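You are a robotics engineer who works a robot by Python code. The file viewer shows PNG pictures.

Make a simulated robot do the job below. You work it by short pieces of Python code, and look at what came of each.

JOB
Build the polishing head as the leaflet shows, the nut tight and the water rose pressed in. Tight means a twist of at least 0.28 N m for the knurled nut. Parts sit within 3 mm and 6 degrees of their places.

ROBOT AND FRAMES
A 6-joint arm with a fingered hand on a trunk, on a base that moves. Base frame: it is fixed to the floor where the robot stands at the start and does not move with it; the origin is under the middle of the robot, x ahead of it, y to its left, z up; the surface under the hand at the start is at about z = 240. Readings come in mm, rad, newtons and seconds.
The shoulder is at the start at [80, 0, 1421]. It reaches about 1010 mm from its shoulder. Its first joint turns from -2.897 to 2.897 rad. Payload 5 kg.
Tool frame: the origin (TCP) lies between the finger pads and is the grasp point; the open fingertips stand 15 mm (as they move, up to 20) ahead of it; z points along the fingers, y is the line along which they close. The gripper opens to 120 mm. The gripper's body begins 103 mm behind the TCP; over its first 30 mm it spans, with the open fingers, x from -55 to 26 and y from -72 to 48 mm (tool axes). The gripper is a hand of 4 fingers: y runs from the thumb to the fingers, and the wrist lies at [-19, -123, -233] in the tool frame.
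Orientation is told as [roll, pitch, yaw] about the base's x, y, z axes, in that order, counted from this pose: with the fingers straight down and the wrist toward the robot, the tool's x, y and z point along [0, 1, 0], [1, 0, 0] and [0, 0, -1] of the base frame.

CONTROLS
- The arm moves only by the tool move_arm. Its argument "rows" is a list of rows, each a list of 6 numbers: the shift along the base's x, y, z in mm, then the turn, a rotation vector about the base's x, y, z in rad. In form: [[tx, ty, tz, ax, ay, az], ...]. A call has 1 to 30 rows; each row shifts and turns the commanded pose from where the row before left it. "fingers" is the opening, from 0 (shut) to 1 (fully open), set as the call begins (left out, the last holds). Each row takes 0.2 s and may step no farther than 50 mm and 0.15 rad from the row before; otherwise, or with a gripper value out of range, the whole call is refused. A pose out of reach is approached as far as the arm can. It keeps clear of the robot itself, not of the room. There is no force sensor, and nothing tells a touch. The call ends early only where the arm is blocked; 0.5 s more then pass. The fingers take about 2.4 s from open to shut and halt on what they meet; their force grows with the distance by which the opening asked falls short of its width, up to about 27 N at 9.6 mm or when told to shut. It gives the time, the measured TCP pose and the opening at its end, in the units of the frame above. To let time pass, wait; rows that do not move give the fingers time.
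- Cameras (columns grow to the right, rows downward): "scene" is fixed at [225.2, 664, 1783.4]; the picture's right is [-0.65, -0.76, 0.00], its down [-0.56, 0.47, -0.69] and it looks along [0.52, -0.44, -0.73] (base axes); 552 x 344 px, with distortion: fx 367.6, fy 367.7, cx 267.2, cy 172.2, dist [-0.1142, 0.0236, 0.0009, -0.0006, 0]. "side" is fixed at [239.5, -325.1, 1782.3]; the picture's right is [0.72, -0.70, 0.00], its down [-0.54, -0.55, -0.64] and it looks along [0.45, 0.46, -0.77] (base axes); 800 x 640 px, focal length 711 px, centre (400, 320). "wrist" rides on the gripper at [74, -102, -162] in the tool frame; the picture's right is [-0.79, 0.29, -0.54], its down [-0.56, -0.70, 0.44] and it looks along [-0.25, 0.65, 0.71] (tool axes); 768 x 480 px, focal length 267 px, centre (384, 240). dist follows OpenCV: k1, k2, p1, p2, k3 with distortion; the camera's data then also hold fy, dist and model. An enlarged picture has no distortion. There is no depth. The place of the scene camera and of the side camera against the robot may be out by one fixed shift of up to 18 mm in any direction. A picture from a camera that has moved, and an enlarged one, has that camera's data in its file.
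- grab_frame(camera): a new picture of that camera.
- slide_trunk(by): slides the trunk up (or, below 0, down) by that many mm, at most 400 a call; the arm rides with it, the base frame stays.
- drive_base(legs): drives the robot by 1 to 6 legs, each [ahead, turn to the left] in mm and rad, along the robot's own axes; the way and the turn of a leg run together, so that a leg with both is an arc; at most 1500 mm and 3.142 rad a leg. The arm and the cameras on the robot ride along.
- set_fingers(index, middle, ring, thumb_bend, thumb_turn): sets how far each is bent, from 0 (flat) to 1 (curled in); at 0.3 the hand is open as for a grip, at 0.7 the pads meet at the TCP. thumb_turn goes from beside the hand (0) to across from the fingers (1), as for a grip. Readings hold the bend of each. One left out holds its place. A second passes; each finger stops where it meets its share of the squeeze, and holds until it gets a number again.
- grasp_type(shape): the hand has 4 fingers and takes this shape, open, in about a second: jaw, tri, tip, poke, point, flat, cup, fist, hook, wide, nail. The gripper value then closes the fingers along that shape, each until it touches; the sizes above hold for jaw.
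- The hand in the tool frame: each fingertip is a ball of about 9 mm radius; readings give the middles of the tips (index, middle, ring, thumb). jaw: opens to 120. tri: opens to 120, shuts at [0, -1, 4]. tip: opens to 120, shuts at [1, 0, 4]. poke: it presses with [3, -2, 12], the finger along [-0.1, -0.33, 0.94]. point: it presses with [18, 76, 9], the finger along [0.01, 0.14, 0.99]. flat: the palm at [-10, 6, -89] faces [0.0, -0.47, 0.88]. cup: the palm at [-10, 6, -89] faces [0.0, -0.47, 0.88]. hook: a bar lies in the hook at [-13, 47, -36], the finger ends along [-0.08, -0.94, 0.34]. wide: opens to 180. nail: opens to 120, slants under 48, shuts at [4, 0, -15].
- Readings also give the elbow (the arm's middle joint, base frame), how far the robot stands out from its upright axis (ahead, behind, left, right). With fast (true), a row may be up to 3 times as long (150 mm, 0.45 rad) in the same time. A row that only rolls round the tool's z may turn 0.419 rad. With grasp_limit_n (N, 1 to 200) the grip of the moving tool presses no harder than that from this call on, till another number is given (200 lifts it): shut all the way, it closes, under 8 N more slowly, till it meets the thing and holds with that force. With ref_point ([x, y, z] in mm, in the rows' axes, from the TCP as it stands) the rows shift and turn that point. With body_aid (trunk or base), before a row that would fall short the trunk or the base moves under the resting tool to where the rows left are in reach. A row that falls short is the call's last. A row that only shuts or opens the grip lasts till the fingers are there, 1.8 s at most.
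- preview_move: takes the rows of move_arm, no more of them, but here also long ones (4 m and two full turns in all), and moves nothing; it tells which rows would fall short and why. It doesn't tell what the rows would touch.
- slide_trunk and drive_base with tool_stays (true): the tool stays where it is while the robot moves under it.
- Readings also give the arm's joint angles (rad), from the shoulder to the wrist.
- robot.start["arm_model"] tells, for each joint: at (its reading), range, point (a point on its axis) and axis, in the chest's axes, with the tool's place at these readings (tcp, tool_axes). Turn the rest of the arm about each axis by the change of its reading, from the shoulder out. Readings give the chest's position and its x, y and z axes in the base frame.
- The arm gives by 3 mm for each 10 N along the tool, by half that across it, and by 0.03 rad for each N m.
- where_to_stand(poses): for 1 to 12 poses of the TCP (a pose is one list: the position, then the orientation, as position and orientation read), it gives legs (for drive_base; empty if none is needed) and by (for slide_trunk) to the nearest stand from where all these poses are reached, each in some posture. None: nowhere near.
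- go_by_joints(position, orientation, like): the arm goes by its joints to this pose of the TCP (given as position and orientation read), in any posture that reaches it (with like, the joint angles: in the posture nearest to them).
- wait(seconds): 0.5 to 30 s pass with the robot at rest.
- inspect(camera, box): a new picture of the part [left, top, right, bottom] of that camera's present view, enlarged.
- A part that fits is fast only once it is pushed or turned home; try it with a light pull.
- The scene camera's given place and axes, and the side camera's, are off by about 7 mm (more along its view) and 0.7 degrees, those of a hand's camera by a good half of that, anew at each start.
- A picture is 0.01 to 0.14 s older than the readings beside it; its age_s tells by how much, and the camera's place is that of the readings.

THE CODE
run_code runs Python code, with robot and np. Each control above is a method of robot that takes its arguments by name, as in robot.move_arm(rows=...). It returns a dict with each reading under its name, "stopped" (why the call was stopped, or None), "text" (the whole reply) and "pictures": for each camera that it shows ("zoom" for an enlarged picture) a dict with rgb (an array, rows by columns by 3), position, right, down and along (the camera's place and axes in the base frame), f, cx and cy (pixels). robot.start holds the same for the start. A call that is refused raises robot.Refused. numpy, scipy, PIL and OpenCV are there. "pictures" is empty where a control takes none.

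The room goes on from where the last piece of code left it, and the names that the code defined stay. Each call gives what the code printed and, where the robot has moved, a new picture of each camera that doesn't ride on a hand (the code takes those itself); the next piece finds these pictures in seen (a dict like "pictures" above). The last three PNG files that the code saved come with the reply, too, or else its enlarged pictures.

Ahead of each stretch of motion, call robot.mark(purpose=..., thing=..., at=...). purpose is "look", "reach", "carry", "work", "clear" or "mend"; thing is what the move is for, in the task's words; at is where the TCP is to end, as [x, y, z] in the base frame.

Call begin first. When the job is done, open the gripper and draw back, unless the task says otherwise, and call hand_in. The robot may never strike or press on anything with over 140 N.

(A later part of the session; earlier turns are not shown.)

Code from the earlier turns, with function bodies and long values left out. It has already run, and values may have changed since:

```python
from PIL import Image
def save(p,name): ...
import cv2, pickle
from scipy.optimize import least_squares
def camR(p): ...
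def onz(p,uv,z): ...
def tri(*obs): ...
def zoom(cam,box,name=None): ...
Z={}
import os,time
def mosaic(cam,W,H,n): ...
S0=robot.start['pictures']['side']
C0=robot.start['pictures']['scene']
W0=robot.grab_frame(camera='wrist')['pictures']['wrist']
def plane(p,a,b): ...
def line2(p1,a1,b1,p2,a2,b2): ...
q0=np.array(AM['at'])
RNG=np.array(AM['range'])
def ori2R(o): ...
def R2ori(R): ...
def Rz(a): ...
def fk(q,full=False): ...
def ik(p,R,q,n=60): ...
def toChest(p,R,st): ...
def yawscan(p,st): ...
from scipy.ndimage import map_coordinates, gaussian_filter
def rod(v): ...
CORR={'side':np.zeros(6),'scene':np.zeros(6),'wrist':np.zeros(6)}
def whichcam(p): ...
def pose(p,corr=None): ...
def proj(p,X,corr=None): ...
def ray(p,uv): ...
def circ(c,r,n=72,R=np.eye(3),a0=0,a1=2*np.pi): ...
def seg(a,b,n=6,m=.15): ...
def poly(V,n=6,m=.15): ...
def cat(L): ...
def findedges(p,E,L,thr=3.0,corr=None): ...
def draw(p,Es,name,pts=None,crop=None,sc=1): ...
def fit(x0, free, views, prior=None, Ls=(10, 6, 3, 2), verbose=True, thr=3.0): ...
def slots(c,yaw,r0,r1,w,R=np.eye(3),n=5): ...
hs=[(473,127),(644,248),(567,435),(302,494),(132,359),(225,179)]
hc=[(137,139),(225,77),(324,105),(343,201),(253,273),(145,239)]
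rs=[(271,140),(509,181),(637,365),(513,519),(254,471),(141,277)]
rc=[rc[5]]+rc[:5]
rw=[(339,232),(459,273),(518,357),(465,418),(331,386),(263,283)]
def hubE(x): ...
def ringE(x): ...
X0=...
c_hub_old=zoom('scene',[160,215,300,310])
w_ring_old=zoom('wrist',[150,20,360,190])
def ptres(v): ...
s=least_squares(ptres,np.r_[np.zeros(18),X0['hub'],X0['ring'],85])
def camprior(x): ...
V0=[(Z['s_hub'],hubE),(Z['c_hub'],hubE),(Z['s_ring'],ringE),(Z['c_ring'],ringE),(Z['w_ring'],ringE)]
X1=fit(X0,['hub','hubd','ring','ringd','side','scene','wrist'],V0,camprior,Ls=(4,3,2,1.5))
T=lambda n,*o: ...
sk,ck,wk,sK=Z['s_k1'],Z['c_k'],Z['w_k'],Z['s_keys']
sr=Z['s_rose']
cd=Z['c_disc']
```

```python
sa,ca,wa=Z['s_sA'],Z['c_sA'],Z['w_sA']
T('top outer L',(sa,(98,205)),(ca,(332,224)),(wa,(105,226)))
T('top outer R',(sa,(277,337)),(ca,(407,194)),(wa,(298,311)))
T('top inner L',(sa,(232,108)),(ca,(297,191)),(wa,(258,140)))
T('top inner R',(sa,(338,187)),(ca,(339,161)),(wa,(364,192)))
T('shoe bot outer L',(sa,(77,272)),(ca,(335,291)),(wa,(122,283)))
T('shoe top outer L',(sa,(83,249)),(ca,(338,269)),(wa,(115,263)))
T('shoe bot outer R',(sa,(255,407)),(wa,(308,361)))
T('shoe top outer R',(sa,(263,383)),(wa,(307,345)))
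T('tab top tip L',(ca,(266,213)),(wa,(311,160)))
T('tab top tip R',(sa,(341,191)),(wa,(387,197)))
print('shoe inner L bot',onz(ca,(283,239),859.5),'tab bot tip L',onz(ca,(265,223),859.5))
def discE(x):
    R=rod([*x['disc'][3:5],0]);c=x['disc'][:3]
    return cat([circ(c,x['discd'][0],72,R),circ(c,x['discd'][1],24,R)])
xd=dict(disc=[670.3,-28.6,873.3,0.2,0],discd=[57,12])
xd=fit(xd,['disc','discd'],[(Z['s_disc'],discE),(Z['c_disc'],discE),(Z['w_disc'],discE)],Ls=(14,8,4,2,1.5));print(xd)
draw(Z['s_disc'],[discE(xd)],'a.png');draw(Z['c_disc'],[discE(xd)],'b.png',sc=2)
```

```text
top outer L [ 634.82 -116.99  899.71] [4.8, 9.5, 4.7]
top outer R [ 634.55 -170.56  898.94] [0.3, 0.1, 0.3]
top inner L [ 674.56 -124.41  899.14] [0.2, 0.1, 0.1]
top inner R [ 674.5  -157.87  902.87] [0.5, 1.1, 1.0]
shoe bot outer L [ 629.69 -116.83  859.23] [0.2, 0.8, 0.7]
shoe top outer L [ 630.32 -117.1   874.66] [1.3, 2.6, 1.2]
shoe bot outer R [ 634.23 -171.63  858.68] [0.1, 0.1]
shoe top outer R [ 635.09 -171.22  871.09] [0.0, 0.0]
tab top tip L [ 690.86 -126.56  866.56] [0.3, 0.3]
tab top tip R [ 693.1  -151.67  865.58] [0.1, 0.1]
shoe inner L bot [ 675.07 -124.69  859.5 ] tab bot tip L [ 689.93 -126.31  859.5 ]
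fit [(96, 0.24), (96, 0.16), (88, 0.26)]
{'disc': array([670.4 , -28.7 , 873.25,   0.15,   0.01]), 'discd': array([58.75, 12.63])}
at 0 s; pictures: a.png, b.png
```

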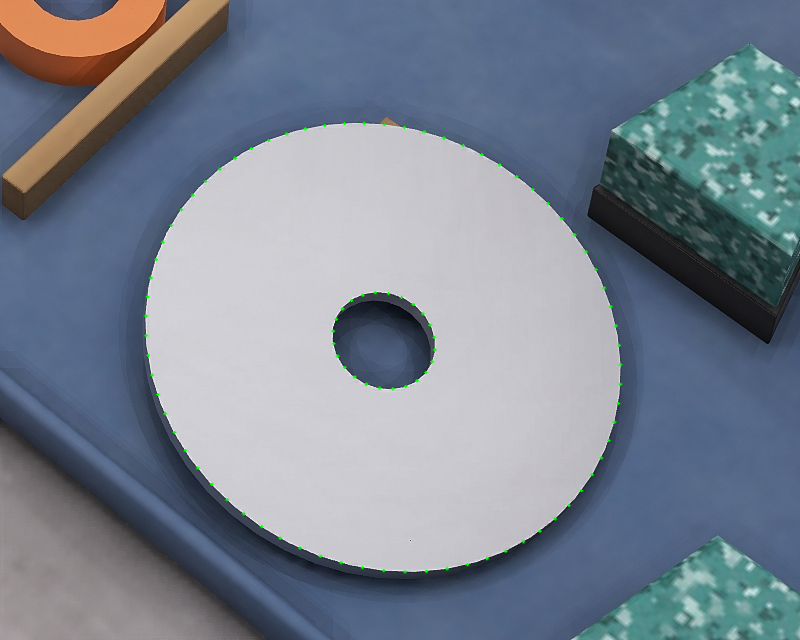

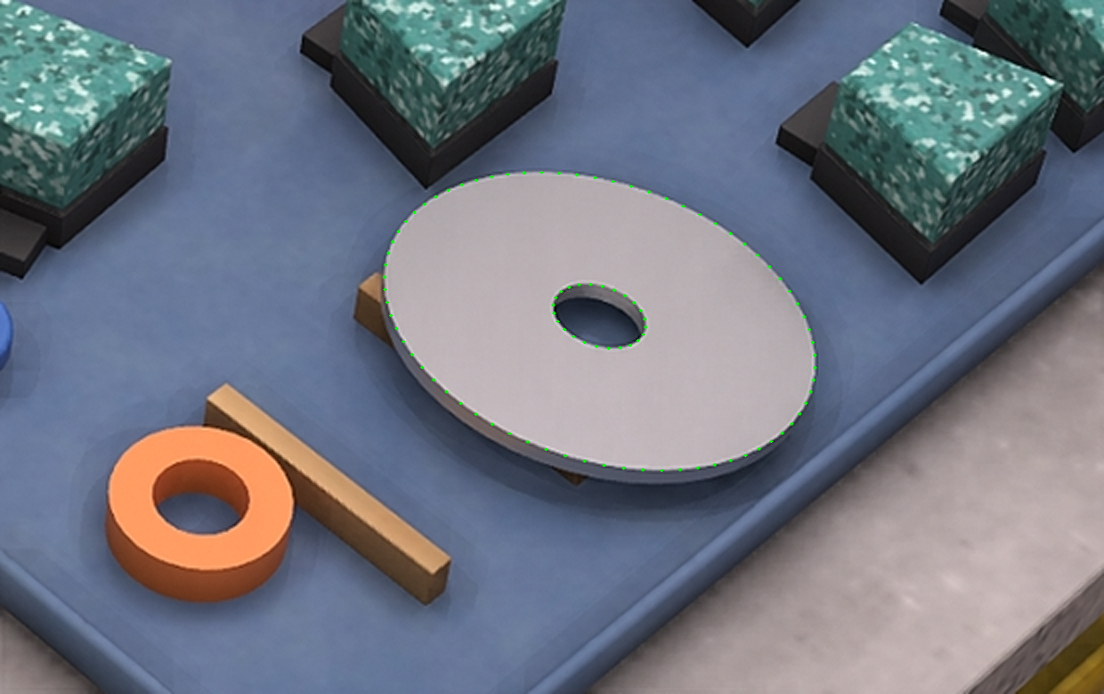

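```python
from scipy.spatial import ConvexHull
def prism(P,z0,z1):
    P=np.array(P,float);return np.vstack([np.c_[P,np.full(len(P),z0)],np.c_[P,np.full(len(P),z1)]])
def prismE(P,z0,z1,n=6,top=True,bot=True,vert=True,nv=3):
    V=prism(P,z0,z1);m=len(P);L=[]
    if bot: L.append(poly(V[:m],n))
    if top: L.append(poly(V[m:],n))
    if vert: L+=[seg(V[i],V[i+m],nv,.25) for i in range(m)]
    return cat(L)
def visible(o,X,solids,eps=.35):
    ok=np.ones(len(X),bool);D=o-X;Ln=np.linalg.norm(D,axis=1);D=D/Ln[:,None]
    for V in solids:
        H=ConvexHull(V).equations;a=X@H[:,:3].T+H[:,3]+eps;b=D@H[:,:3].T
        with np.errstate(divide='ignore',invalid='ignore'): t=-a/b
        lo=np.where(b<0,t,-1e9).max(1);hi=np.where(b>0,t,1e9).min(1)
        ok&=~((hi>np.maximum(lo,0))&(lo<Ln))
    return ok
def Rof(v): return rod([v[4],v[5],0])@Rz(v[3]) if len(v)>4 else Rz(v[3])
def place(E,v): R=Rof(v);return E[0]@R.T+v[:3],E[1]@R.T
def placeV(Vs,v): R=Rof(v);return [V@R.T+v[:3] for V in Vs]
# segment frame: origin bottom centre of shoe, +x toward the tab (inward)
def segparts(d):
    l,wo,wi,hs,ins,h,tl,tw,th=d
    shoe=[(-l/2,-wo/2),(l/2,-wi/2),(l/2,wi/2),(-l/2,wo/2)]
    blk=[(-l/2+ins,-wo/2+ins*1.25),(l/2-ins,-wi/2+ins*.8),(l/2-ins,wi/2-ins*.8),(-l/2+ins,wo/2-ins*1.25)]
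    tab=[(l/2,-tw/2),(l/2+tl,-tw/2),(l/2+tl,tw/2),(l/2,tw/2)]
    return (shoe,0,hs),(blk,hs,h),(tab,0,th)
def segEd(d):
    a,b,c=segparts(d);V=prism(*c)
    return cat([prismE(*a,top=False),prismE(*b,bot=False),seg(V[0],V[1],3,.3),seg(V[1],V[2],5),seg(V[2],V[3],3,.3),seg(V[4],V[5],3,.3),seg(V[5],V[6],5),seg(V[6],V[7],3,.3)])
def segV(d): return [prism(*a) for a in segparts(d)]
def mkview(p,name,x,Ed,Vd,dk,others=[]):
    E=place(Ed(x[dk]),x[name]);ok=visible(pose(p)[1],E[0],placeV(Vd(x[dk]),x[name])+others)
    def f(y):
        E=place(Ed(y[dk]),y[name]);return E[0][ok],E[1][ok]
    return (p,f)
def zoomat(cam,X,rad,name=None,minw=None,ref=None):
    p0=ref if ref is not None else {'side':S0,'scene':C0}.get(cam) or robot.grab_frame(camera='wrist')['pictures']['wrist']
    H,W=p0['rgb'].shape[:2];R,t=pose(p0);Y=R@(np.array(X[:3])-t);x,y=Y[:2]/Y[2];r2=x*x+y*y
    k=1+(p0['dist'][0]*r2+p0['dist'][1]*r2*r2 if p0.get('dist') is not None else 0)
    u,v=p0['f']*x*k+p0['cx'],p0['f']*y*k+p0['cy']
    h=max(rad*p0['f']/Y[2]*np.sqrt(1+r2),H/12);w=h*W/H
    h=min(h,H/2);w=min(w,W/2);u=np.clip(u,w,W-w);v=np.clip(v,h,H-h)
    return zoom(cam,[round(u-w),round(v-h),round(u+w),round(v+h)],name)
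FL=859.3
tops={'A':(527.5,495),'B':(576.5,531),'C':(589,465),'D':(535,408),'E':(503,350),'F':(583,268)}
yaws={'A':3,'B':0,'C':8,'D':2,'E':115,'F':185}
XS={'segd':np.array([44,55,35,12,.7,40,16,25,7.])}
for k in tops:
    c=onz(S0,tops[k],FL+40);XS[k]=np.array([c[0],c[1],FL,np.radians(yaws[k]),0,0])
    Z['s'+k]=zoomat('side',c-[0,0,20],50);Z['c'+k]=zoomat('scene',c-[0,0,20],50);Z['w'+k]=zoomat('wrist',c-[0,0,20],50,ref=W0)
def sheet(ims,name,cols=3,w=520):
    ims=[cv2.resize(i,(w,int(i.shape[0]*w/i.shape[1])),interpolation=cv2.INTER_AREA) for i in ims];h=max(i.shape[0] for i in ims)
    ims=[np.pad(i,((0,h-i.shape[0]),(0,0),(0,0))) for i in ims]
    while len(ims)%cols: ims.append(ims[0]*0)
    Image.fromarray(np.vstack([np.hstack(ims[i:i+cols]) for i in range(0,len(ims),cols)])).save(name)
def segviews(x,ks='ABCDEF',cs='scw'):
    return [mkview(Z[c+k],k,x,segEd,segV,'segd',[V for j in 'ABCDEF' if j!=k for V in placeV(segV(x['segd']),x[j])]) for k in ks for c in cs]
sheet([draw(p,[f(XS)],None) for p,f in segviews(XS,cs='s')],'a.png')
```

```text
at 0 s; pictures: a.png
```

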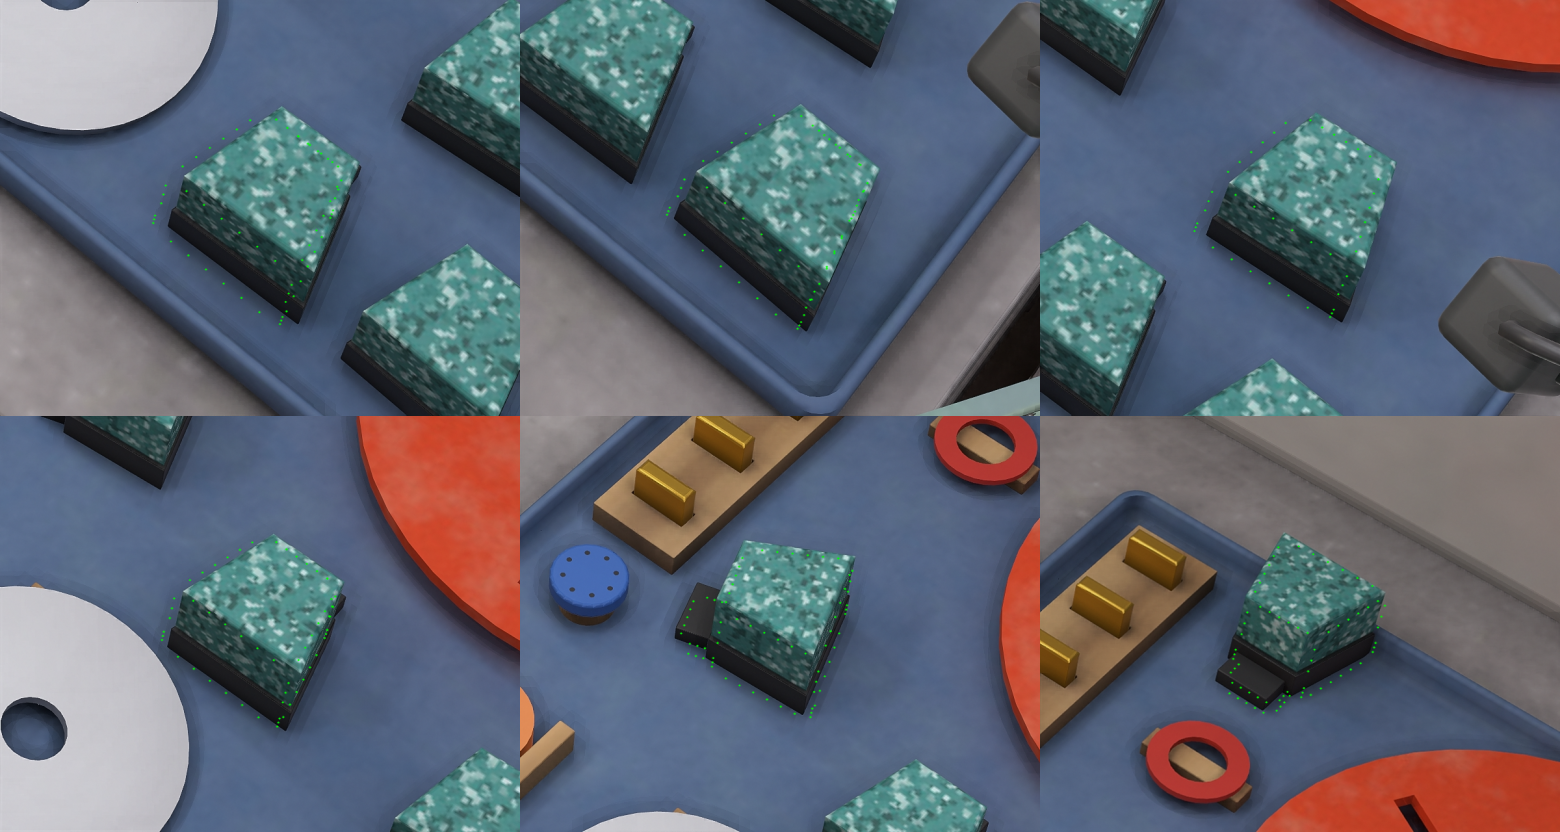

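```python
def segfeat(p):
    a=gaussian_filter(p['rgb'].astype(np.float32),(.6,.6,0));r,g,b=a[...,0],a[...,1],a[...,2]
    gr=np.clip((g-np.maximum(r,b*.93))/(g+15)/0.07,0,1)
    gr=cv2.morphologyEx(gr,cv2.MORPH_CLOSE,cv2.getStructuringElement(cv2.MORPH_ELLIPSE,(13,13)))
    rest=np.minimum(a,130)*(1-gr[...,None])+gr[...,None]*np.array([20,110,60])
    q={k:v for k,v in p.items() if k!='_g'};q['_g']=gaussian_filter(rest.astype(np.float32),(.6,.6,0));return q
for k in 'ABCDEF':
    for c in 'scw': Z[c+k]=segfeat(Z[c+k])
for k in 'ABCDEF':
    for Ls in [(30,20),(12,6)]:
        xx=fit({**XS,k:XS[k][:4]},[k],segviews(XS,k),Ls=Ls,verbose=False,thr=6,prior=lambda y:[(y[k][2]-FL)/.3]);XS[k]=np.r_[xx[k],0,0]
XS=fit(XS,list('ABCDEF')+['segd'],segviews(XS),Ls=(6,4,2.5),thr=6,prior=lambda y:[y[k][j]/.02 for k in 'ABCDEF' for j in (4,5)])
for k in 'ABCDEF': print(k,XS[k][:3],np.degrees(XS[k][3:]))
print(XS['segd'])
sheet([draw(p,[f(XS)],None) for p,f in segviews(XS,cs='s')],'a.png');sheet([draw(p,[f(XS)],None) for p,f in segviews(XS,cs='c')],'b.png')
```

```text
fit [(29, 0.27), (32, 0.06), (34, 0.2), (35, 0.21), (30, 0.19), (33, 0.23), (24, 0.13), (35, 0.08), (30, 0.12), (28, 0.09), (34, 0.11), (31, 0.15), (43, 0.18), (38, 0.17), (38, 0.16), (37, 0.35), (38, 0.22), (37, 0.33)]
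A [ 654.01 -142.59  859.13] [ 4.81  0.14 -0.03]
B [ 657.45 -217.38  859.36] [ 0.79 -0.07 -0.09]
C [ 747.38 -174.02  859.05] [ 7.44  0.14 -0.23]
D [764.94 -62.52 859.3 ] [ 3.79  0.15 -0.17]
E [812.53  44.12 859.47] [111.25  -0.05  -0.58]
F [1043.12   61.98  859.47] [181.61  -0.21  -0.47]
[   45.26    55.37    33.55 57634.64     0.66    39.89    15.39    25.58     7.4 ]
at 0 s; pictures: a.png, b.png
```

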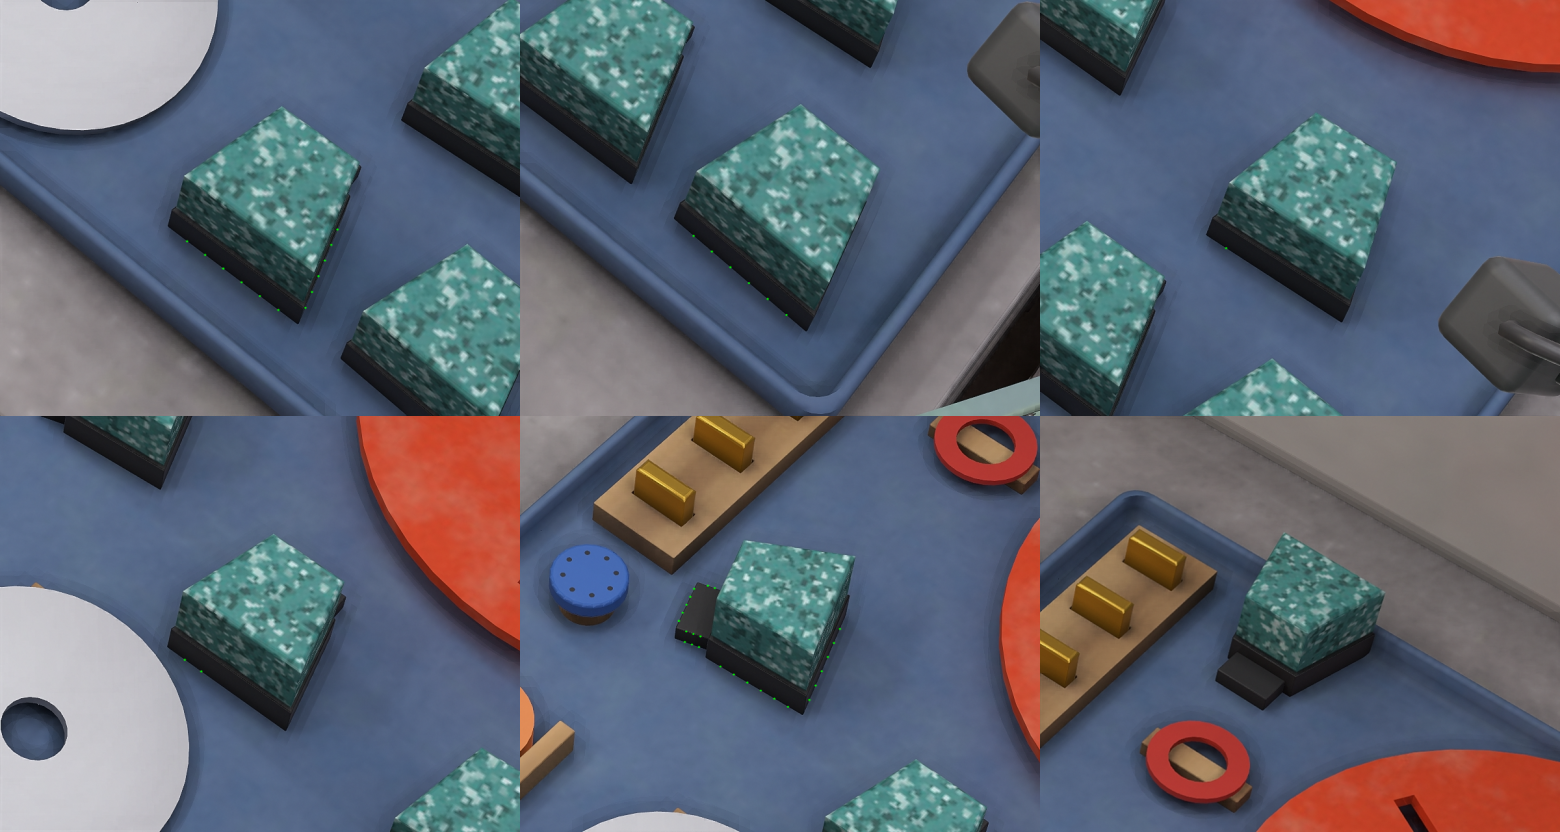

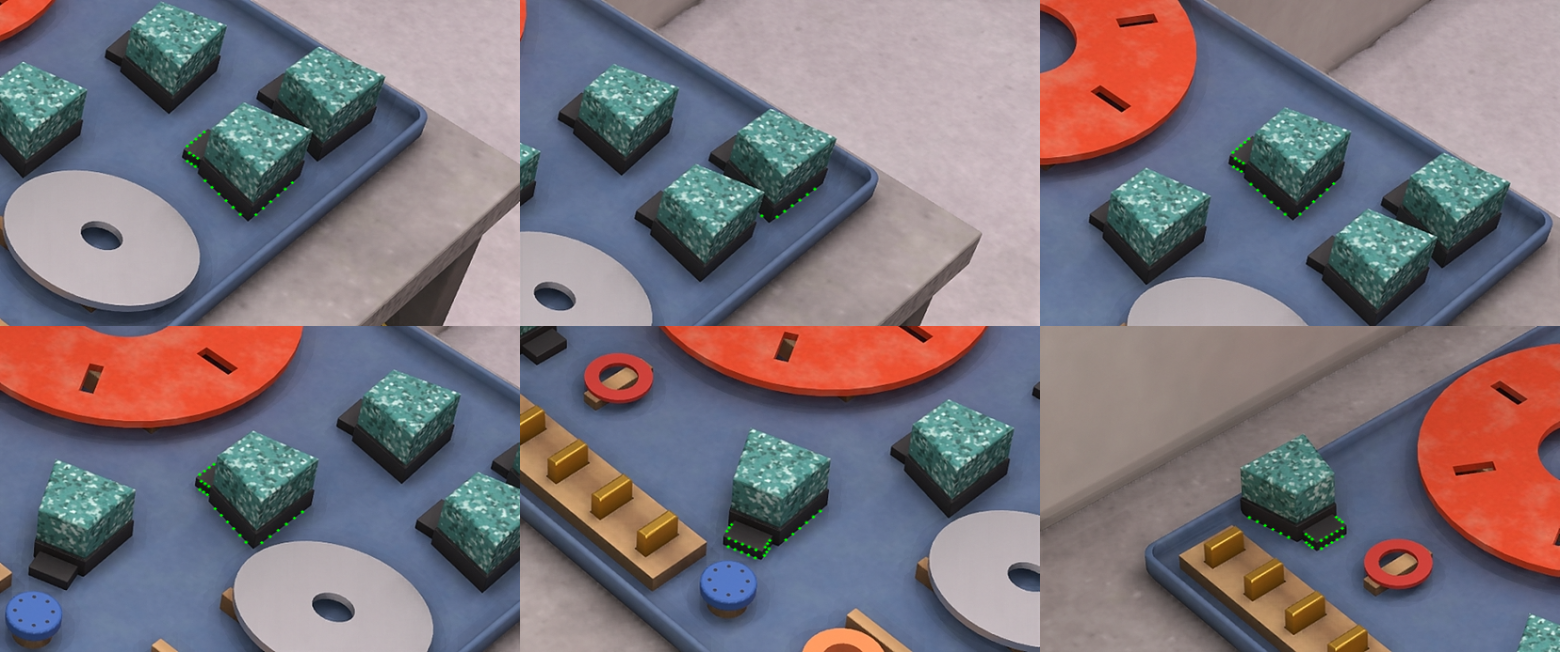

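```python
XS['segd'][3]=12.
XS=fit(XS,list('ABCDEF')+['segd'],segviews(XS),Ls=(3,2),thr=6,prior=lambda y:[y[k][j]/.002 for k in 'ABCDEF' for j in (4,5)]+[(y['segd'][3]-12)/.01])
for k in 'ABCDEF': print(k,XS[k][:3],np.degrees(XS[k][3:]))
print(XS['segd'])
# key: origin at top centre, x = thickness, y = length, z up
def keyV(d):
    t,l,h,c=d[:4];a=[(-t/2,-l/2),(t/2,-l/2),(t/2,l/2),(-t/2,l/2)];b=[(-t/2+c,-l/2+c),(t/2-c,-l/2+c),(t/2-c,l/2-c),(-t/2+c,l/2-c)]
    return [np.vstack([prism(a,-h+c,-c),prism(b,-h,0)])]
def silh(V,o,n=5):
    # silhouette edges of a convex solid, as vertex index pairs
    H=ConvexHull(V);fr=H.equations[:,:3]@o+H.equations[:,3]>0;out=set()
    for i,s in enumerate(H.simplices):
        for k,j in enumerate(H.neighbors[i]):
            if fr[i] and not fr[j]: out.add(tuple(sorted(np.delete(s,k))))
    return sorted(out)
def silview(p,x,Vf,others=[],minlen=3,step=2.,keep=None):
    o=pose(p)[1];Vs=Vf(x);idx=[]
    for m,V in enumerate(Vs):
        for a,b in silh(V,o):
            Ln=np.linalg.norm(V[a]-V[b])
            if Ln>minlen:
                n=max(1,int(Ln/step))
                idx+=[(m,a,b,s) for s in (np.arange(n)+.5)/n*.9+.05]
    off=np.cumsum([0]+[len(V) for V in Vs]);idx=np.array(idx);A=off[idx[:,0].astype(int)]+idx[:,1].astype(int);B=off[idx[:,0].astype(int)]+idx[:,2].astype(int);s=idx[:,3:]
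    def g(y):
        V=np.vstack(Vf(y));d=V[B]-V[A];return V[A]+d*s,d/np.linalg.norm(d,axis=1)[:,None]
    P=g(x)[0];ok=visible(o,P,Vs+others,eps=.15)
    if keep: ok&=keep(P)
    A,B,s=A[ok],B[ok],s[ok]
    return (p,g)
def goldfeat(p):
    a=gaussian_filter(p['rgb'].astype(np.float32),(.5,.5,0));q={k:v for k,v in p.items() if k!='_g'}
    q['_g']=np.dstack([a[...,2]*1.5,a[...,0]*.4,a[...,1]*.4]);return q
XK={'keyd':np.array([8,26,27,1.])}
for i in range(6):
    c=np.array([829.24,120.14,887])+i/5*np.array([198.8,9.83,0]);XK['k%d'%i]=np.r_[c,np.radians(2.83),0,0]
Z['sk2']=zoom('side',[490,240,600,328])
kv=[]
for i in range(6):
    for p in [Z['s_k1'] if i<3 else Z['sk2'],Z['c_k'],Z['w_k']]:
        kv.append(silview(goldfeat(p),XK,lambda y,i=i:placeV(keyV(y['keyd']),y['k%d'%i]),keep=lambda P:P[:,2]>872.5))
KN=['k%d'%i for i in range(6)]
XK=fit(XK,KN+['keyd'],kv,Ls=(5,3,2),prior=lambda y:[y[k][j]/.02 for k in KN for j in (4,5)]+[(y['keyd'][2]-27)/.01,(y['keyd'][3]-1)/.2])
for k in KN: print(k,XK[k][:3],np.degrees(XK[k][3:]))
print(XK['keyd'])
draw(Z['s_k1'],[kv[3*i][1](XK) for i in range(3)],'a.png')
def annE(nm): return lambda x:cat([circ(x[nm][:3],x[nm+'d'][0],40,rod([*x[nm][3:5],0])),circ(x[nm][:3],x[nm+'d'][1],24,rod([*x[nm][3:5],0]))])
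XM=dict(spacer=[693,98.4,873.2,0,0],spacerd=[23,12.3],washer=[954.3,46.3,870.7,0,0],washerd=[20,12.3])
XM=fit(XM,list(XM),[(Z['s_rose'],annE('spacer')),(Z['c_disc'],annE('spacer')),(Z['s_keys'],annE('washer')),(Z['c_k'],annE('washer')),(Z['w_k'],annE('washer'))],Ls=(5,3,2));print(XM)
Z['s_w']=zoomat('side',XM['washer'],25);draw(Z['s_w'],[annE('washer')(XM)],'b.png')
Z['s_post']=zoomat('side',[681,439,900],25,'c.png')
```

```text
fit [(50, 0.3), (44, 0.21), (47, 0.26), (47, 0.58), (45, 0.26), (50, 0.18), (35, 0.12), (47, 0.16), (49, 0.24), (45, 0.2), (47, 0.21), (47, 0.24), (59, 0.21), (50, 0.25), (50, 0.23), (49, 0.45), (49, 0.29), (46, 0.24)]
A [ 654.11 -142.54  859.13] [4.8  0.04 0.01]
B [ 657.55 -217.3   859.35] [0.78 0.   0.01]
C [ 747.4  -173.99  859.09] [ 7.44  0.01 -0.01]
D [764.99 -62.51 859.35] [ 3.84  0.02 -0.  ]
E [812.46  44.25 859.43] [111.52  -0.02  -0.05]
F [1042.89   62.15  859.36] [181.96  -0.    -0.03]
[45.43 55.51 33.64 12.    0.84 39.84 15.21 25.56  7.35]
fit [(29, 0.16), (29, 0.48), (29, 0.19), (30, 0.12), (30, 0.39), (30, 0.1), (30, 0.16), (30, 0.47), (30, 0.12), (31, 0.11), (30, 0.36), (29, 0.12), (30, 0.12), (30, 0.48), (29, 0.13), (30, 0.07), (30, 0.57), (30, 0.43)]
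k0 [829.17 120.27 886.92] [ 2.71 -0.41  0.13]
k1 [868.99 122.14 886.95] [ 2.69 -0.4   0.21]
k2 [908.8  124.02 886.95] [ 2.56 -0.44  0.23]
k3 [948.59 125.88 886.98] [ 2.58 -0.22  0.12]
k4 [988.42 127.77 886.94] [ 2.61 -0.17  0.07]
k5 [1028.28  129.62  886.86] [ 2.66  0.24 -0.01]
[ 7.83 25.73 27.    0.96]
fit [(51, 0.11), (64, 0.14), (43, 0.2), (64, 0.14), (48, 0.19)]
{'spacer': array([692.72,  98.44, 873.2 ,   0.  ,   0.  ]), 'spacerd': array([23.85, 12.6 ]), 'washer': array([954.24,  46.24, 870.32,  -0.  ,   0.  ]), 'washerd': array([22.06, 12.58])}
at 0 s; pictures: a.png, b.png, c.png
```

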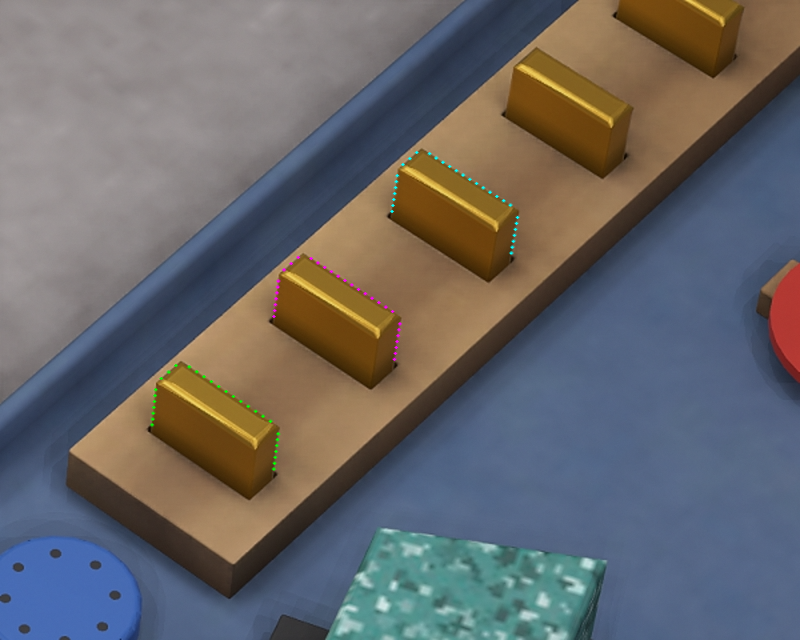

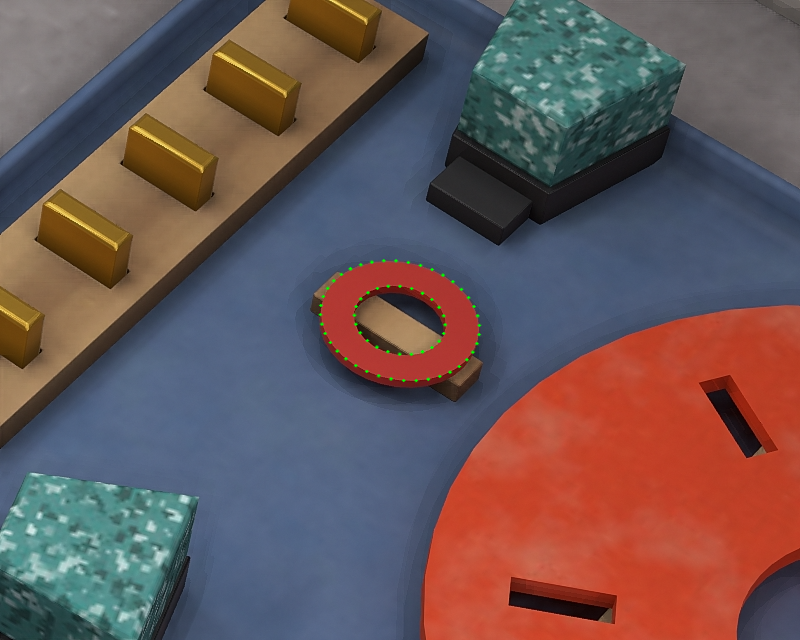

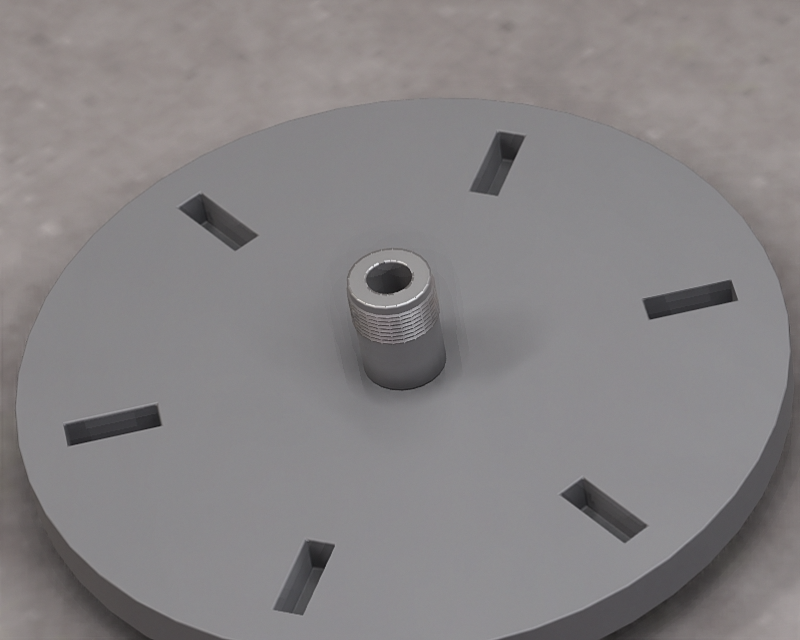

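```python
pb=zoom('scene',[330,230,512,344],'a.png');pw=zoom('wrist',[0,300,288,480],'b.png')
def fpose(p,yaw): return [float(p[0]),float(p[1]),float(p[2]),0.,0.,float(np.radians(yaw))]
H=X1['hub']
def slotp(a,z,r=84.7): return np.array([H[0]+r*np.cos(np.radians(a)),H[1]+r*np.sin(np.radians(a)),z])
need={'k0':(XK['k0'][:3],2.7),'k5':(XK['k5'][:3],2.7),'ring':([865,-120,880],0),'F':([1043,62,890],2),'B':([657,-217,890],1),'A':([654,-142,890],5),'E':([812,44,890],-68.5),'disc':([670,-29,875],0),
 's32':(slotp(32.5,900),-57.5),'s92':(slotp(92.5,900),2.5),'s152':(slotp(152.5,900),62.5),'s212':(slotp(212.5,900),-57.5),'s272':(slotp(272.5,900),2.5),'s332':(slotp(332.5,900),62.5),
 'g92':(slotp(92.5,920),-87.5),'g272':(slotp(272.5,920),92.5),'g212':(slotp(212.5,920),32.5),'g152':(slotp(152.5,920),-27.5),'g332':(slotp(332.5,920),-27.5),'g32':(slotp(32.5,920),32.5)}
for ks in [['k0','k5','s32','s92','s152','s212','s272','s332'],['ring','F','B','A','E','g92','g272','g212','g152','g332','g32']]:
    r=robot.where_to_stand(poses=[fpose(*need[k]) for k in ks]);print(r['text'])
```

```text
legs: None
by: None
legs: None
by: None
at 0 s; pictures: scene, side, a.png, b.png
```

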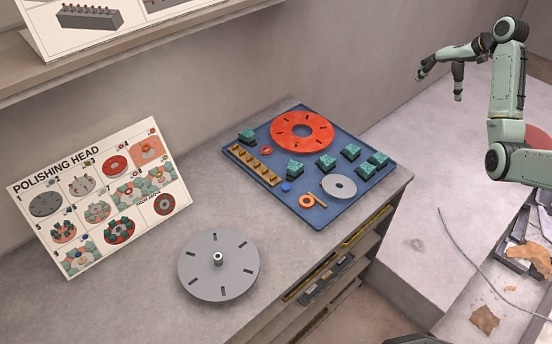

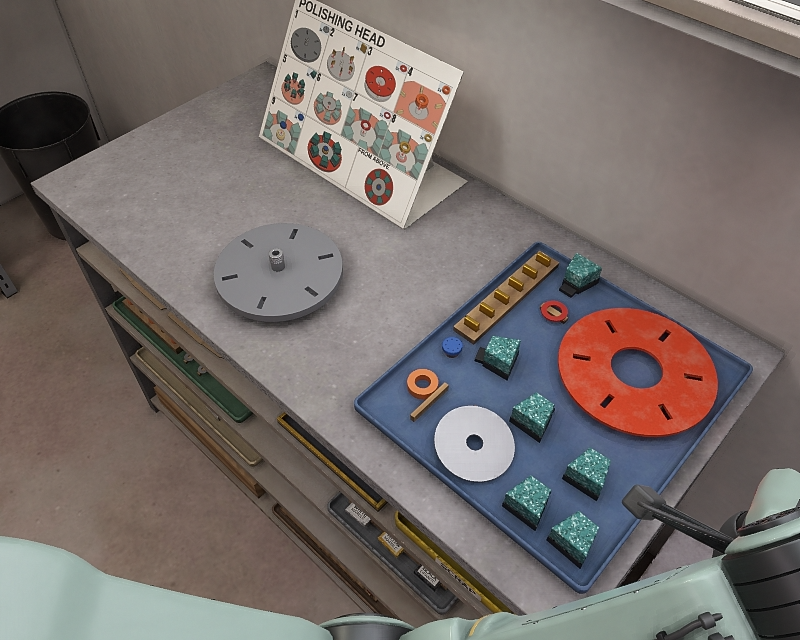

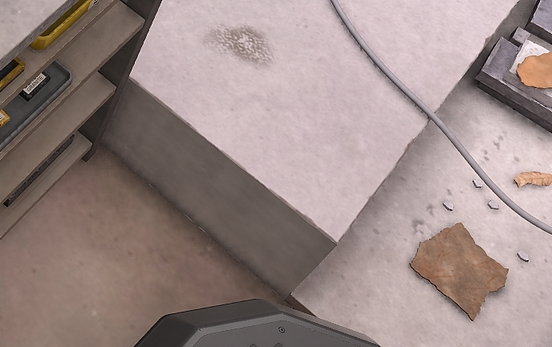

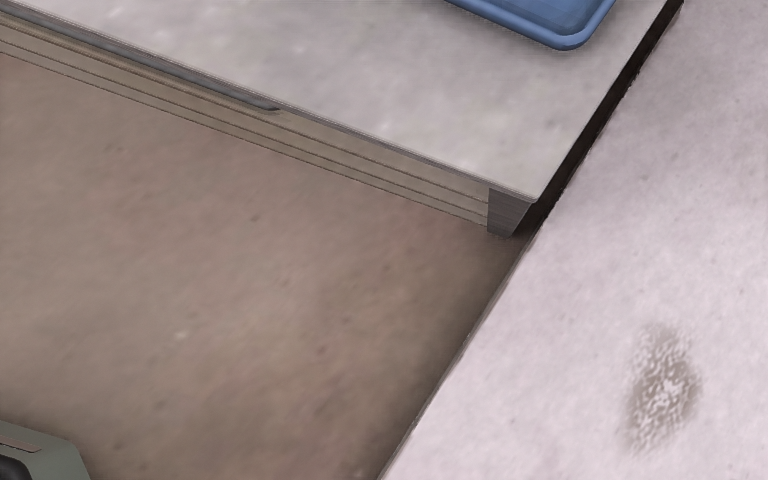

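```python
print([onz(pb,c,250) for c in [(137,344),(165,314),(255,298),(320,322),(380,347)]])
print('step',[onz(pb,c,240) for c in [(131,78),(336,243)]],[onz(pb,c,0) for c in [(103,146),(289,295)]])
print('bench',[onz(S0,s,856) for s in [(32,183),(270,392),(450,565)]],onz(pw,(538,200),856),onz(pw,(505,236),0))
# table of reach margin in the shoulder frame, by symmetry about joint 1: (radius, z, yaw relative to the radial)
def margin(q):
    m=np.minimum(q-RNG[:,0],RNG[:,1]-q); return min(m[1],m[3]-.25,m[4],m[5],m[6])
rr=np.arange(300,961,30);zz=np.arange(-700,-199,50);yy=np.arange(-180,181,10)
TAB=np.full((len(rr),len(zz),len(yy)),-1.);TQ=np.zeros(TAB.shape+(7,))
t0=time.time()
qa,_=ik(np.array([680,0,-500.]),ori2R([0,0,0]),q0)
for i,r_ in enumerate(rr):
  for j,z_ in enumerate(zz):
    p=np.array([80+r_,0,z_],float);qb,e=ik(p,ori2R([0,0,0]),qa,25)
    if e>1e-3: continue
    for s in (1,-1):
        q=qb;k=18
        while 0<=k<len(yy):
            q2,e=ik(p,ori2R([0,0,np.radians(yy[k])]),q,8)
            if e>1e-3: break
            q=q2;TAB[i,j,k]=margin(q);TQ[i,j,k]=q;k+=s
print(time.time()-t0)
print('z  ',zz)
for i,r_ in enumerate(rr):
    print(r_,' '.join('%4d..%3d'%(yy[TAB[i,j]>.04].min(),yy[TAB[i,j]>.04].max()) if (TAB[i,j]>.04).any() else '    --   ' for j in range(len(zz))))
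```

```text
[array([284.13,  20.44, 250.  ]), array([284.17, -43.5 , 250.  ]), array([ 214.26, -164.  ,  250.  ]), array([ 135.08, -208.04,  250.  ]), array([  62.08, -244.01,  250.  ])]
step [array([ 563.79, -318.96,  240.  ]), array([ 182.69, -335.92,  240.  ])] [array([ 559.31, -316.55,    0.  ]), array([ 179.91, -350.09,    0.  ])]
bench [array([485.97, 990.37, 856.  ]), array([517.97, 258.93, 856.  ]), array([ 519.4 , -121.96,  856.  ])] [ 546.55 -295.66  856.  ] [ 560.85 -286.47    0.  ]
5.958738088607788
z   [-700 -650 -600 -550 -500 -450 -400 -350 -300 -250 -200]
300 -110..120  -90..100  -80.. 80  -70.. 70     --        --        --        --        --        --        --   
330 -120..120 -100..100  -80.. 90  -70.. 70   50.. 60     --        --        --        --        --        --   
360 -120..130 -100..100  -90.. 90  -70.. 80  -60.. 60     --        --        --        --        --        --   
390 -130..140 -100..110  -90.. 90  -80.. 80  -60.. 70   40.. 50     --        --        --        --        --   
420 -160..160 -110..120  -90..100  -80.. 80  -70.. 70  -50.. 50   40.. 40     --        --        --        --   
450 -160..160 -110..130  -90..100  -80.. 90  -70.. 70  -60.. 60   30.. 40     --        --        --        --   
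480 -150..130 -130..160 -100..110  -80.. 90  -70.. 80  -60.. 60  -50.. 50   20.. 20     --        --        --   
510 -130..110 -160..140 -110..120  -90..100  -80.. 80  -60.. 70  -50.. 50  -30.. 30     --        --        --   
540 -110.. 90 -130..110 -160..140  -90..110  -80.. 90  -70.. 70  -60.. 60  -40.. 40     --        --        --   
570 -100.. 80 -110..100 -130..110 -100..130  -90..100  -70.. 80  -60.. 70  -50.. 50  -20.. 30     --        --   
600  -80.. 60 -100.. 80 -110..100 -130..110  -90..130  -80.. 90  -70.. 80  -50.. 60  -30.. 40     --        --   
630  -70.. 50  -90.. 70 -100.. 80 -110.. 90 -120..110  -90..120  -70.. 90  -60.. 70  -50.. 60  -20.. 30     --   
660  -50.. 40  -70.. 50  -90.. 70 -100.. 80 -110.. 90 -120..100  -80..110  -70.. 90  -60.. 70  -40.. 60    0.. 30
690  -30.. 20  -60.. 40  -70.. 50  -80.. 70  -90.. 80 -100.. 80 -110.. 90  -80..100  -70..100  -50.. 80  -40.. 60
720     --     -40.. 20  -60.. 40  -70.. 50  -80.. 60  -90.. 70  -90.. 80 -100.. 80  -90.. 80  -70.. 80  -60.. 80
750     --        --     -40.. 20  -60.. 40  -70.. 50  -70.. 60  -80.. 60  -80.. 70  -90.. 70  -90.. 70  -90.. 70
780     --        --        --     -40.. 20  -50.. 30  -60.. 40  -70.. 50  -70.. 50  -70.. 60  -80.. 60  -80.. 60
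810     --        --        --        --     -30.. 10  -40.. 20  -50.. 30  -60.. 40  -60.. 40  -60.. 40  -60.. 40
840     --        --        --        --        --     -10..  0  -30.. 10  -40.. 20  -40.. 20  -40.. 30  -40.. 30
870     --        --        --        --        --        --        --        --     -10..-10  -20..  0  -20..  0
900     --        --        --        --        --        --        --        --        --        --        --   
930     --        --        --        --        --        --        --        --        --        --        --   
960     --        --        --        --        --        --        --        --        --        --        --
at 0 s; pictures: none, as the robot has not moved
```

```python
def solve(p,R,st,q=None):
    pc,Rc=toChest(p,R,st)
    if q is None:
        d=pc[:2]-[80,0];b=np.arctan2(d[1],d[0]);rel=(np.degrees(R2ori(Rc)[2]-b)+180)%360-180
        I=np.argwhere(TAB>-.5);c=((rr[I[:,0]]-np.hypot(*d))/30)**2+((zz[I[:,1]]-pc[2])/50)**2+((yy[I[:,2]]-rel)/10)**2
        q=TQ[tuple(I[c.argmin()])].copy();q[0]-=b
    q,e=ik(pc,Rc,q,20);return q,(margin(q) if e<1e-3 else -1)
def yawR(y,roll=0,pitch=0): return ori2R([0,0,np.radians(y)])@rod([0,np.radians(roll),0])@rod([np.radians(pitch),0,0])
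need.update({'k4':(XK['k4'][:3],2.7),'s212b':(slotp(212.5,900),122.5),'s32b':(slotp(32.5,900),122.5),'washer':([954,46,870],0),'g332b':(slotp(332.5,920),152.5),'ringP':(slotp(212.5,900,80),32.5),'spacer':([693,98,868],0),'rose':([774,112,876],0)})
zs=np.arange(1261,1562,20)
for st in [(200,120,0),(200,180,0),(200,240,0),(200,300,0)]:
    o=[]
    for k,(p,y) in need.items():
        ok=[z for z in zs if min(solve(np.array(p)+[0,0,h],yawR(y),(*st,z))[1] for h in (0,35))>.03]
        o.append('%s %s'%(k,'%d-%d'%(min(ok),max(ok)) if ok else 'none'))
    print(st,' | '.join(o))
```

```text
(200, 120, 0) k0 1261-1561 | k5 1261-1521 | ring 1261-1561 | F 1261-1501 | B 1301-1561 | A 1321-1561 | E 1341-1561 | disc 1381-1561 | s32 1441-1561 | s92 1281-1561 | s152 1281-1561 | s212 1541-1561 | s272 1341-1561 | s332 1261-1561 | g92 none | g272 1401-1561 | g212 1441-1561 | g152 1441-1561 | g332 1341-1561 | g32 1261-1561 | k4 1261-1561 | s212b 1481-1561 | s32b 1361-1541 | washer 1261-1561 | g332b 1521-1541 | ringP 1401-1561 | spacer 1401-1561 | rose 1261-1561
(200, 180, 0) k0 1261-1561 | k5 1261-1521 | ring 1261-1561 | F 1261-1481 | B 1281-1561 | A 1301-1561 | E 1301-1561 | disc 1301-1561 | s32 1441-1561 | s92 1301-1561 | s152 1361-1561 | s212 1541-1561 | s272 1401-1561 | s332 1281-1561 | g92 none | g272 1441-1561 | g212 1481-1561 | g152 1441-1561 | g332 1341-1561 | g32 1261-1561 | k4 1261-1561 | s212b 1521-1561 | s32b 1401-1561 | washer 1261-1561 | g332b 1541-1561 | ringP 1441-1561 | spacer 1381-1561 | rose 1261-1561
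(200, 240, 0) k0 1261-1561 | k5 1261-1501 | ring 1261-1561 | F 1261-1441 | B 1261-1561 | A 1281-1561 | E 1281-1561 | disc 1281-1561 | s32 1441-1561 | s92 1301-1561 | s152 1401-1561 | s212 1501-1561 | s272 1421-1561 | s332 1301-1561 | g92 none | g272 1481-1561 | g212 1501-1561 | g152 1441-1561 | g332 1341-1561 | g32 1281-1561 | k4 1261-1561 | s212b 1561-1561 | s32b 1461-1561 | washer 1261-1561 | g332b none | ringP 1461-1561 | spacer 1341-1561 | rose 1261-1561
(200, 300, 0) k0 1261-1561 | k5 1261-1481 | ring 1261-1501 | F 1261-1401 | B 1261-1561 | A 1261-1561 | E 1261-1561 | disc 1261-1561 | s32 1441-1561 | s92 1361-1561 | s152 1421-1561 | s212 1481-1561 | s272 1441-1561 | s332 1341-1561 | g92 none | g272 1501-1561 | g212 1501-1561 | g152 1441-1561 | g332 1341-1561 | g32 1281-1561 | k4 1261-1541 | s212b none | s32b 1481-1561 | washer 1261-1521 | g332b none | ringP 1481-1561 | spacer 1261-1561 | rose 1261-1561
at 0 s; pictures: none, as the robot has not moved
```

```python
def show(r): print({k:r[k] for k in ['stopped','time','position','orientation','finger_gap','joint angles','elbow','robot x, y, heading','chest position'] if k in r})
robot.mark(purpose='reach',thing='keys (stand at the bench)',at=[813,-220,1148])
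r=robot.slide_trunk(by=95,tool_stays=True);show(r)
th=2*np.arctan2(150,200);Rr=200/2/np.sin(th)
r=robot.drive_base(legs=[[Rr*th,th],[Rr*th,-th]]);show(r);print(r['text'])
```

```text
{'stopped': None, 'time': 2.0, 'position': [612.7, -369.8, 1147.8], 'orientation': [0.0, -0.001, 0.0], 'finger_gap': 120.0, 'joint angles': [0.761, 0.627, 0.0, 1.592, 0.431, -1.705, -0.588], 'elbow': [276.1, -185.4, 1208.5], 'robot x, y, heading': [-1.0, -0.9, 0.001], 'chest position': [0.9, -0.2, 1514.3]}
{'stopped': None, 'time': 10.1, 'position': [826.6, -181.4, 1148.6], 'orientation': [0.0, 0.001, 0.054], 'finger_gap': 120.0, 'joint angles': [0.759, 0.627, 0.0, 1.593, 0.431, -1.707, -0.586], 'elbow': [479.7, -17.1, 1206.0], 'robot x, y, heading': [197.0, 156.7, 0.056], 'chest position': [195.7, 153.5, 1514.1]}
time: 10.1
position: [826.6, -181.4, 1148.6]
orientation: [0.0, 0.001, 0.054]
finger_gap: 120.0
shape: jaw
bend: [0.3, 0.3, 0.3, 0.3, 0.97]
fingertips: [[8.1, 68.6, 4.1], [-14.6, 69.0, 4.4], [-36.3, 69.0, -0.3], [-0.1, -68.4, 2.2]]
joint angles: [0.759, 0.627, 0.0, 1.593, 0.431, -1.707, -0.586]
elbow: [479.7, -17.1, 1206.0]
trunk travel left (down, up): [-793.0, 47.0]
robot x, y, heading: [197.0, 156.7, 0.056]
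stands out: [704.0, 296.0, 338.0, 442.0]
chest position: [195.7, 153.5, 1514.1]
chest axes: [[0.9986, 0.0536, 0.0], [-0.0536, 0.9986, -0.0001], [0.0, 0.0001, 1.0]]
at 10 s; pictures: scene, side
```

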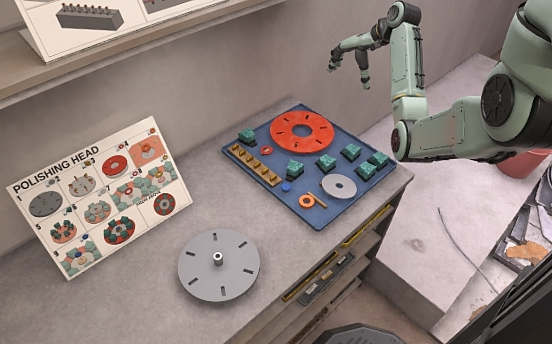

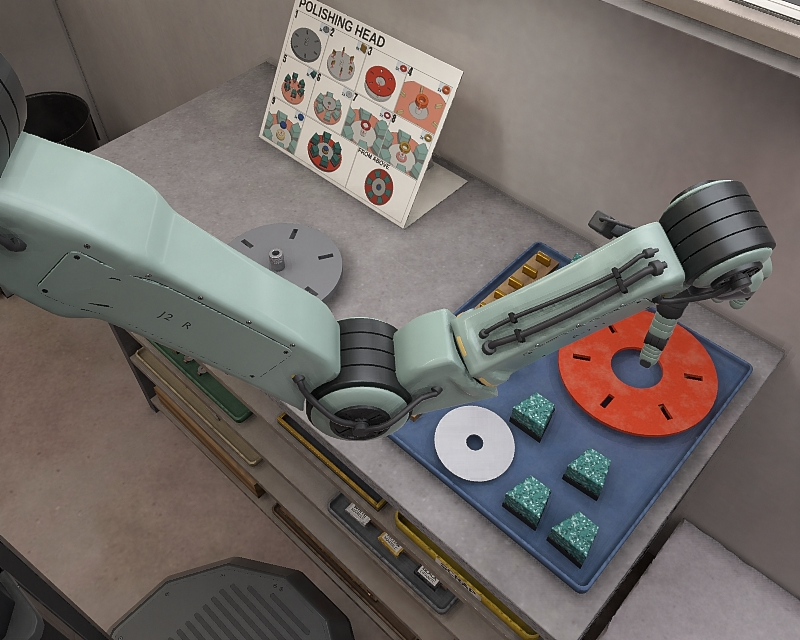

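```python
ST=(196.3,155.,0.054,1514.2)
LAST=r
def wframe(): return robot.grab_frame(camera='wrist')['pictures']['wrist']
STOPS={}
def wz(w,X,rad,sid,name=None):
    p=zoomat('wrist',X,rad,name,ref=w);p['id']=sid;p['cam']='wrist';return p
w=wframe();save(w,'a.png')
Z['w1_ring']=wz(w,X1['ring'],125,'p1','b.png');Z['w1_k']=wz(w,[930,125,880],90,'p1','c.png')
STOPS['p1']=LAST
pickle.dump({k:{a:b for a,b in p.items() if a!='_g'} for k,p in Z.items()},open('tmp/Z.pkl','wb'))
```

```text
at 10 s; pictures: a.png, b.png, c.png
```

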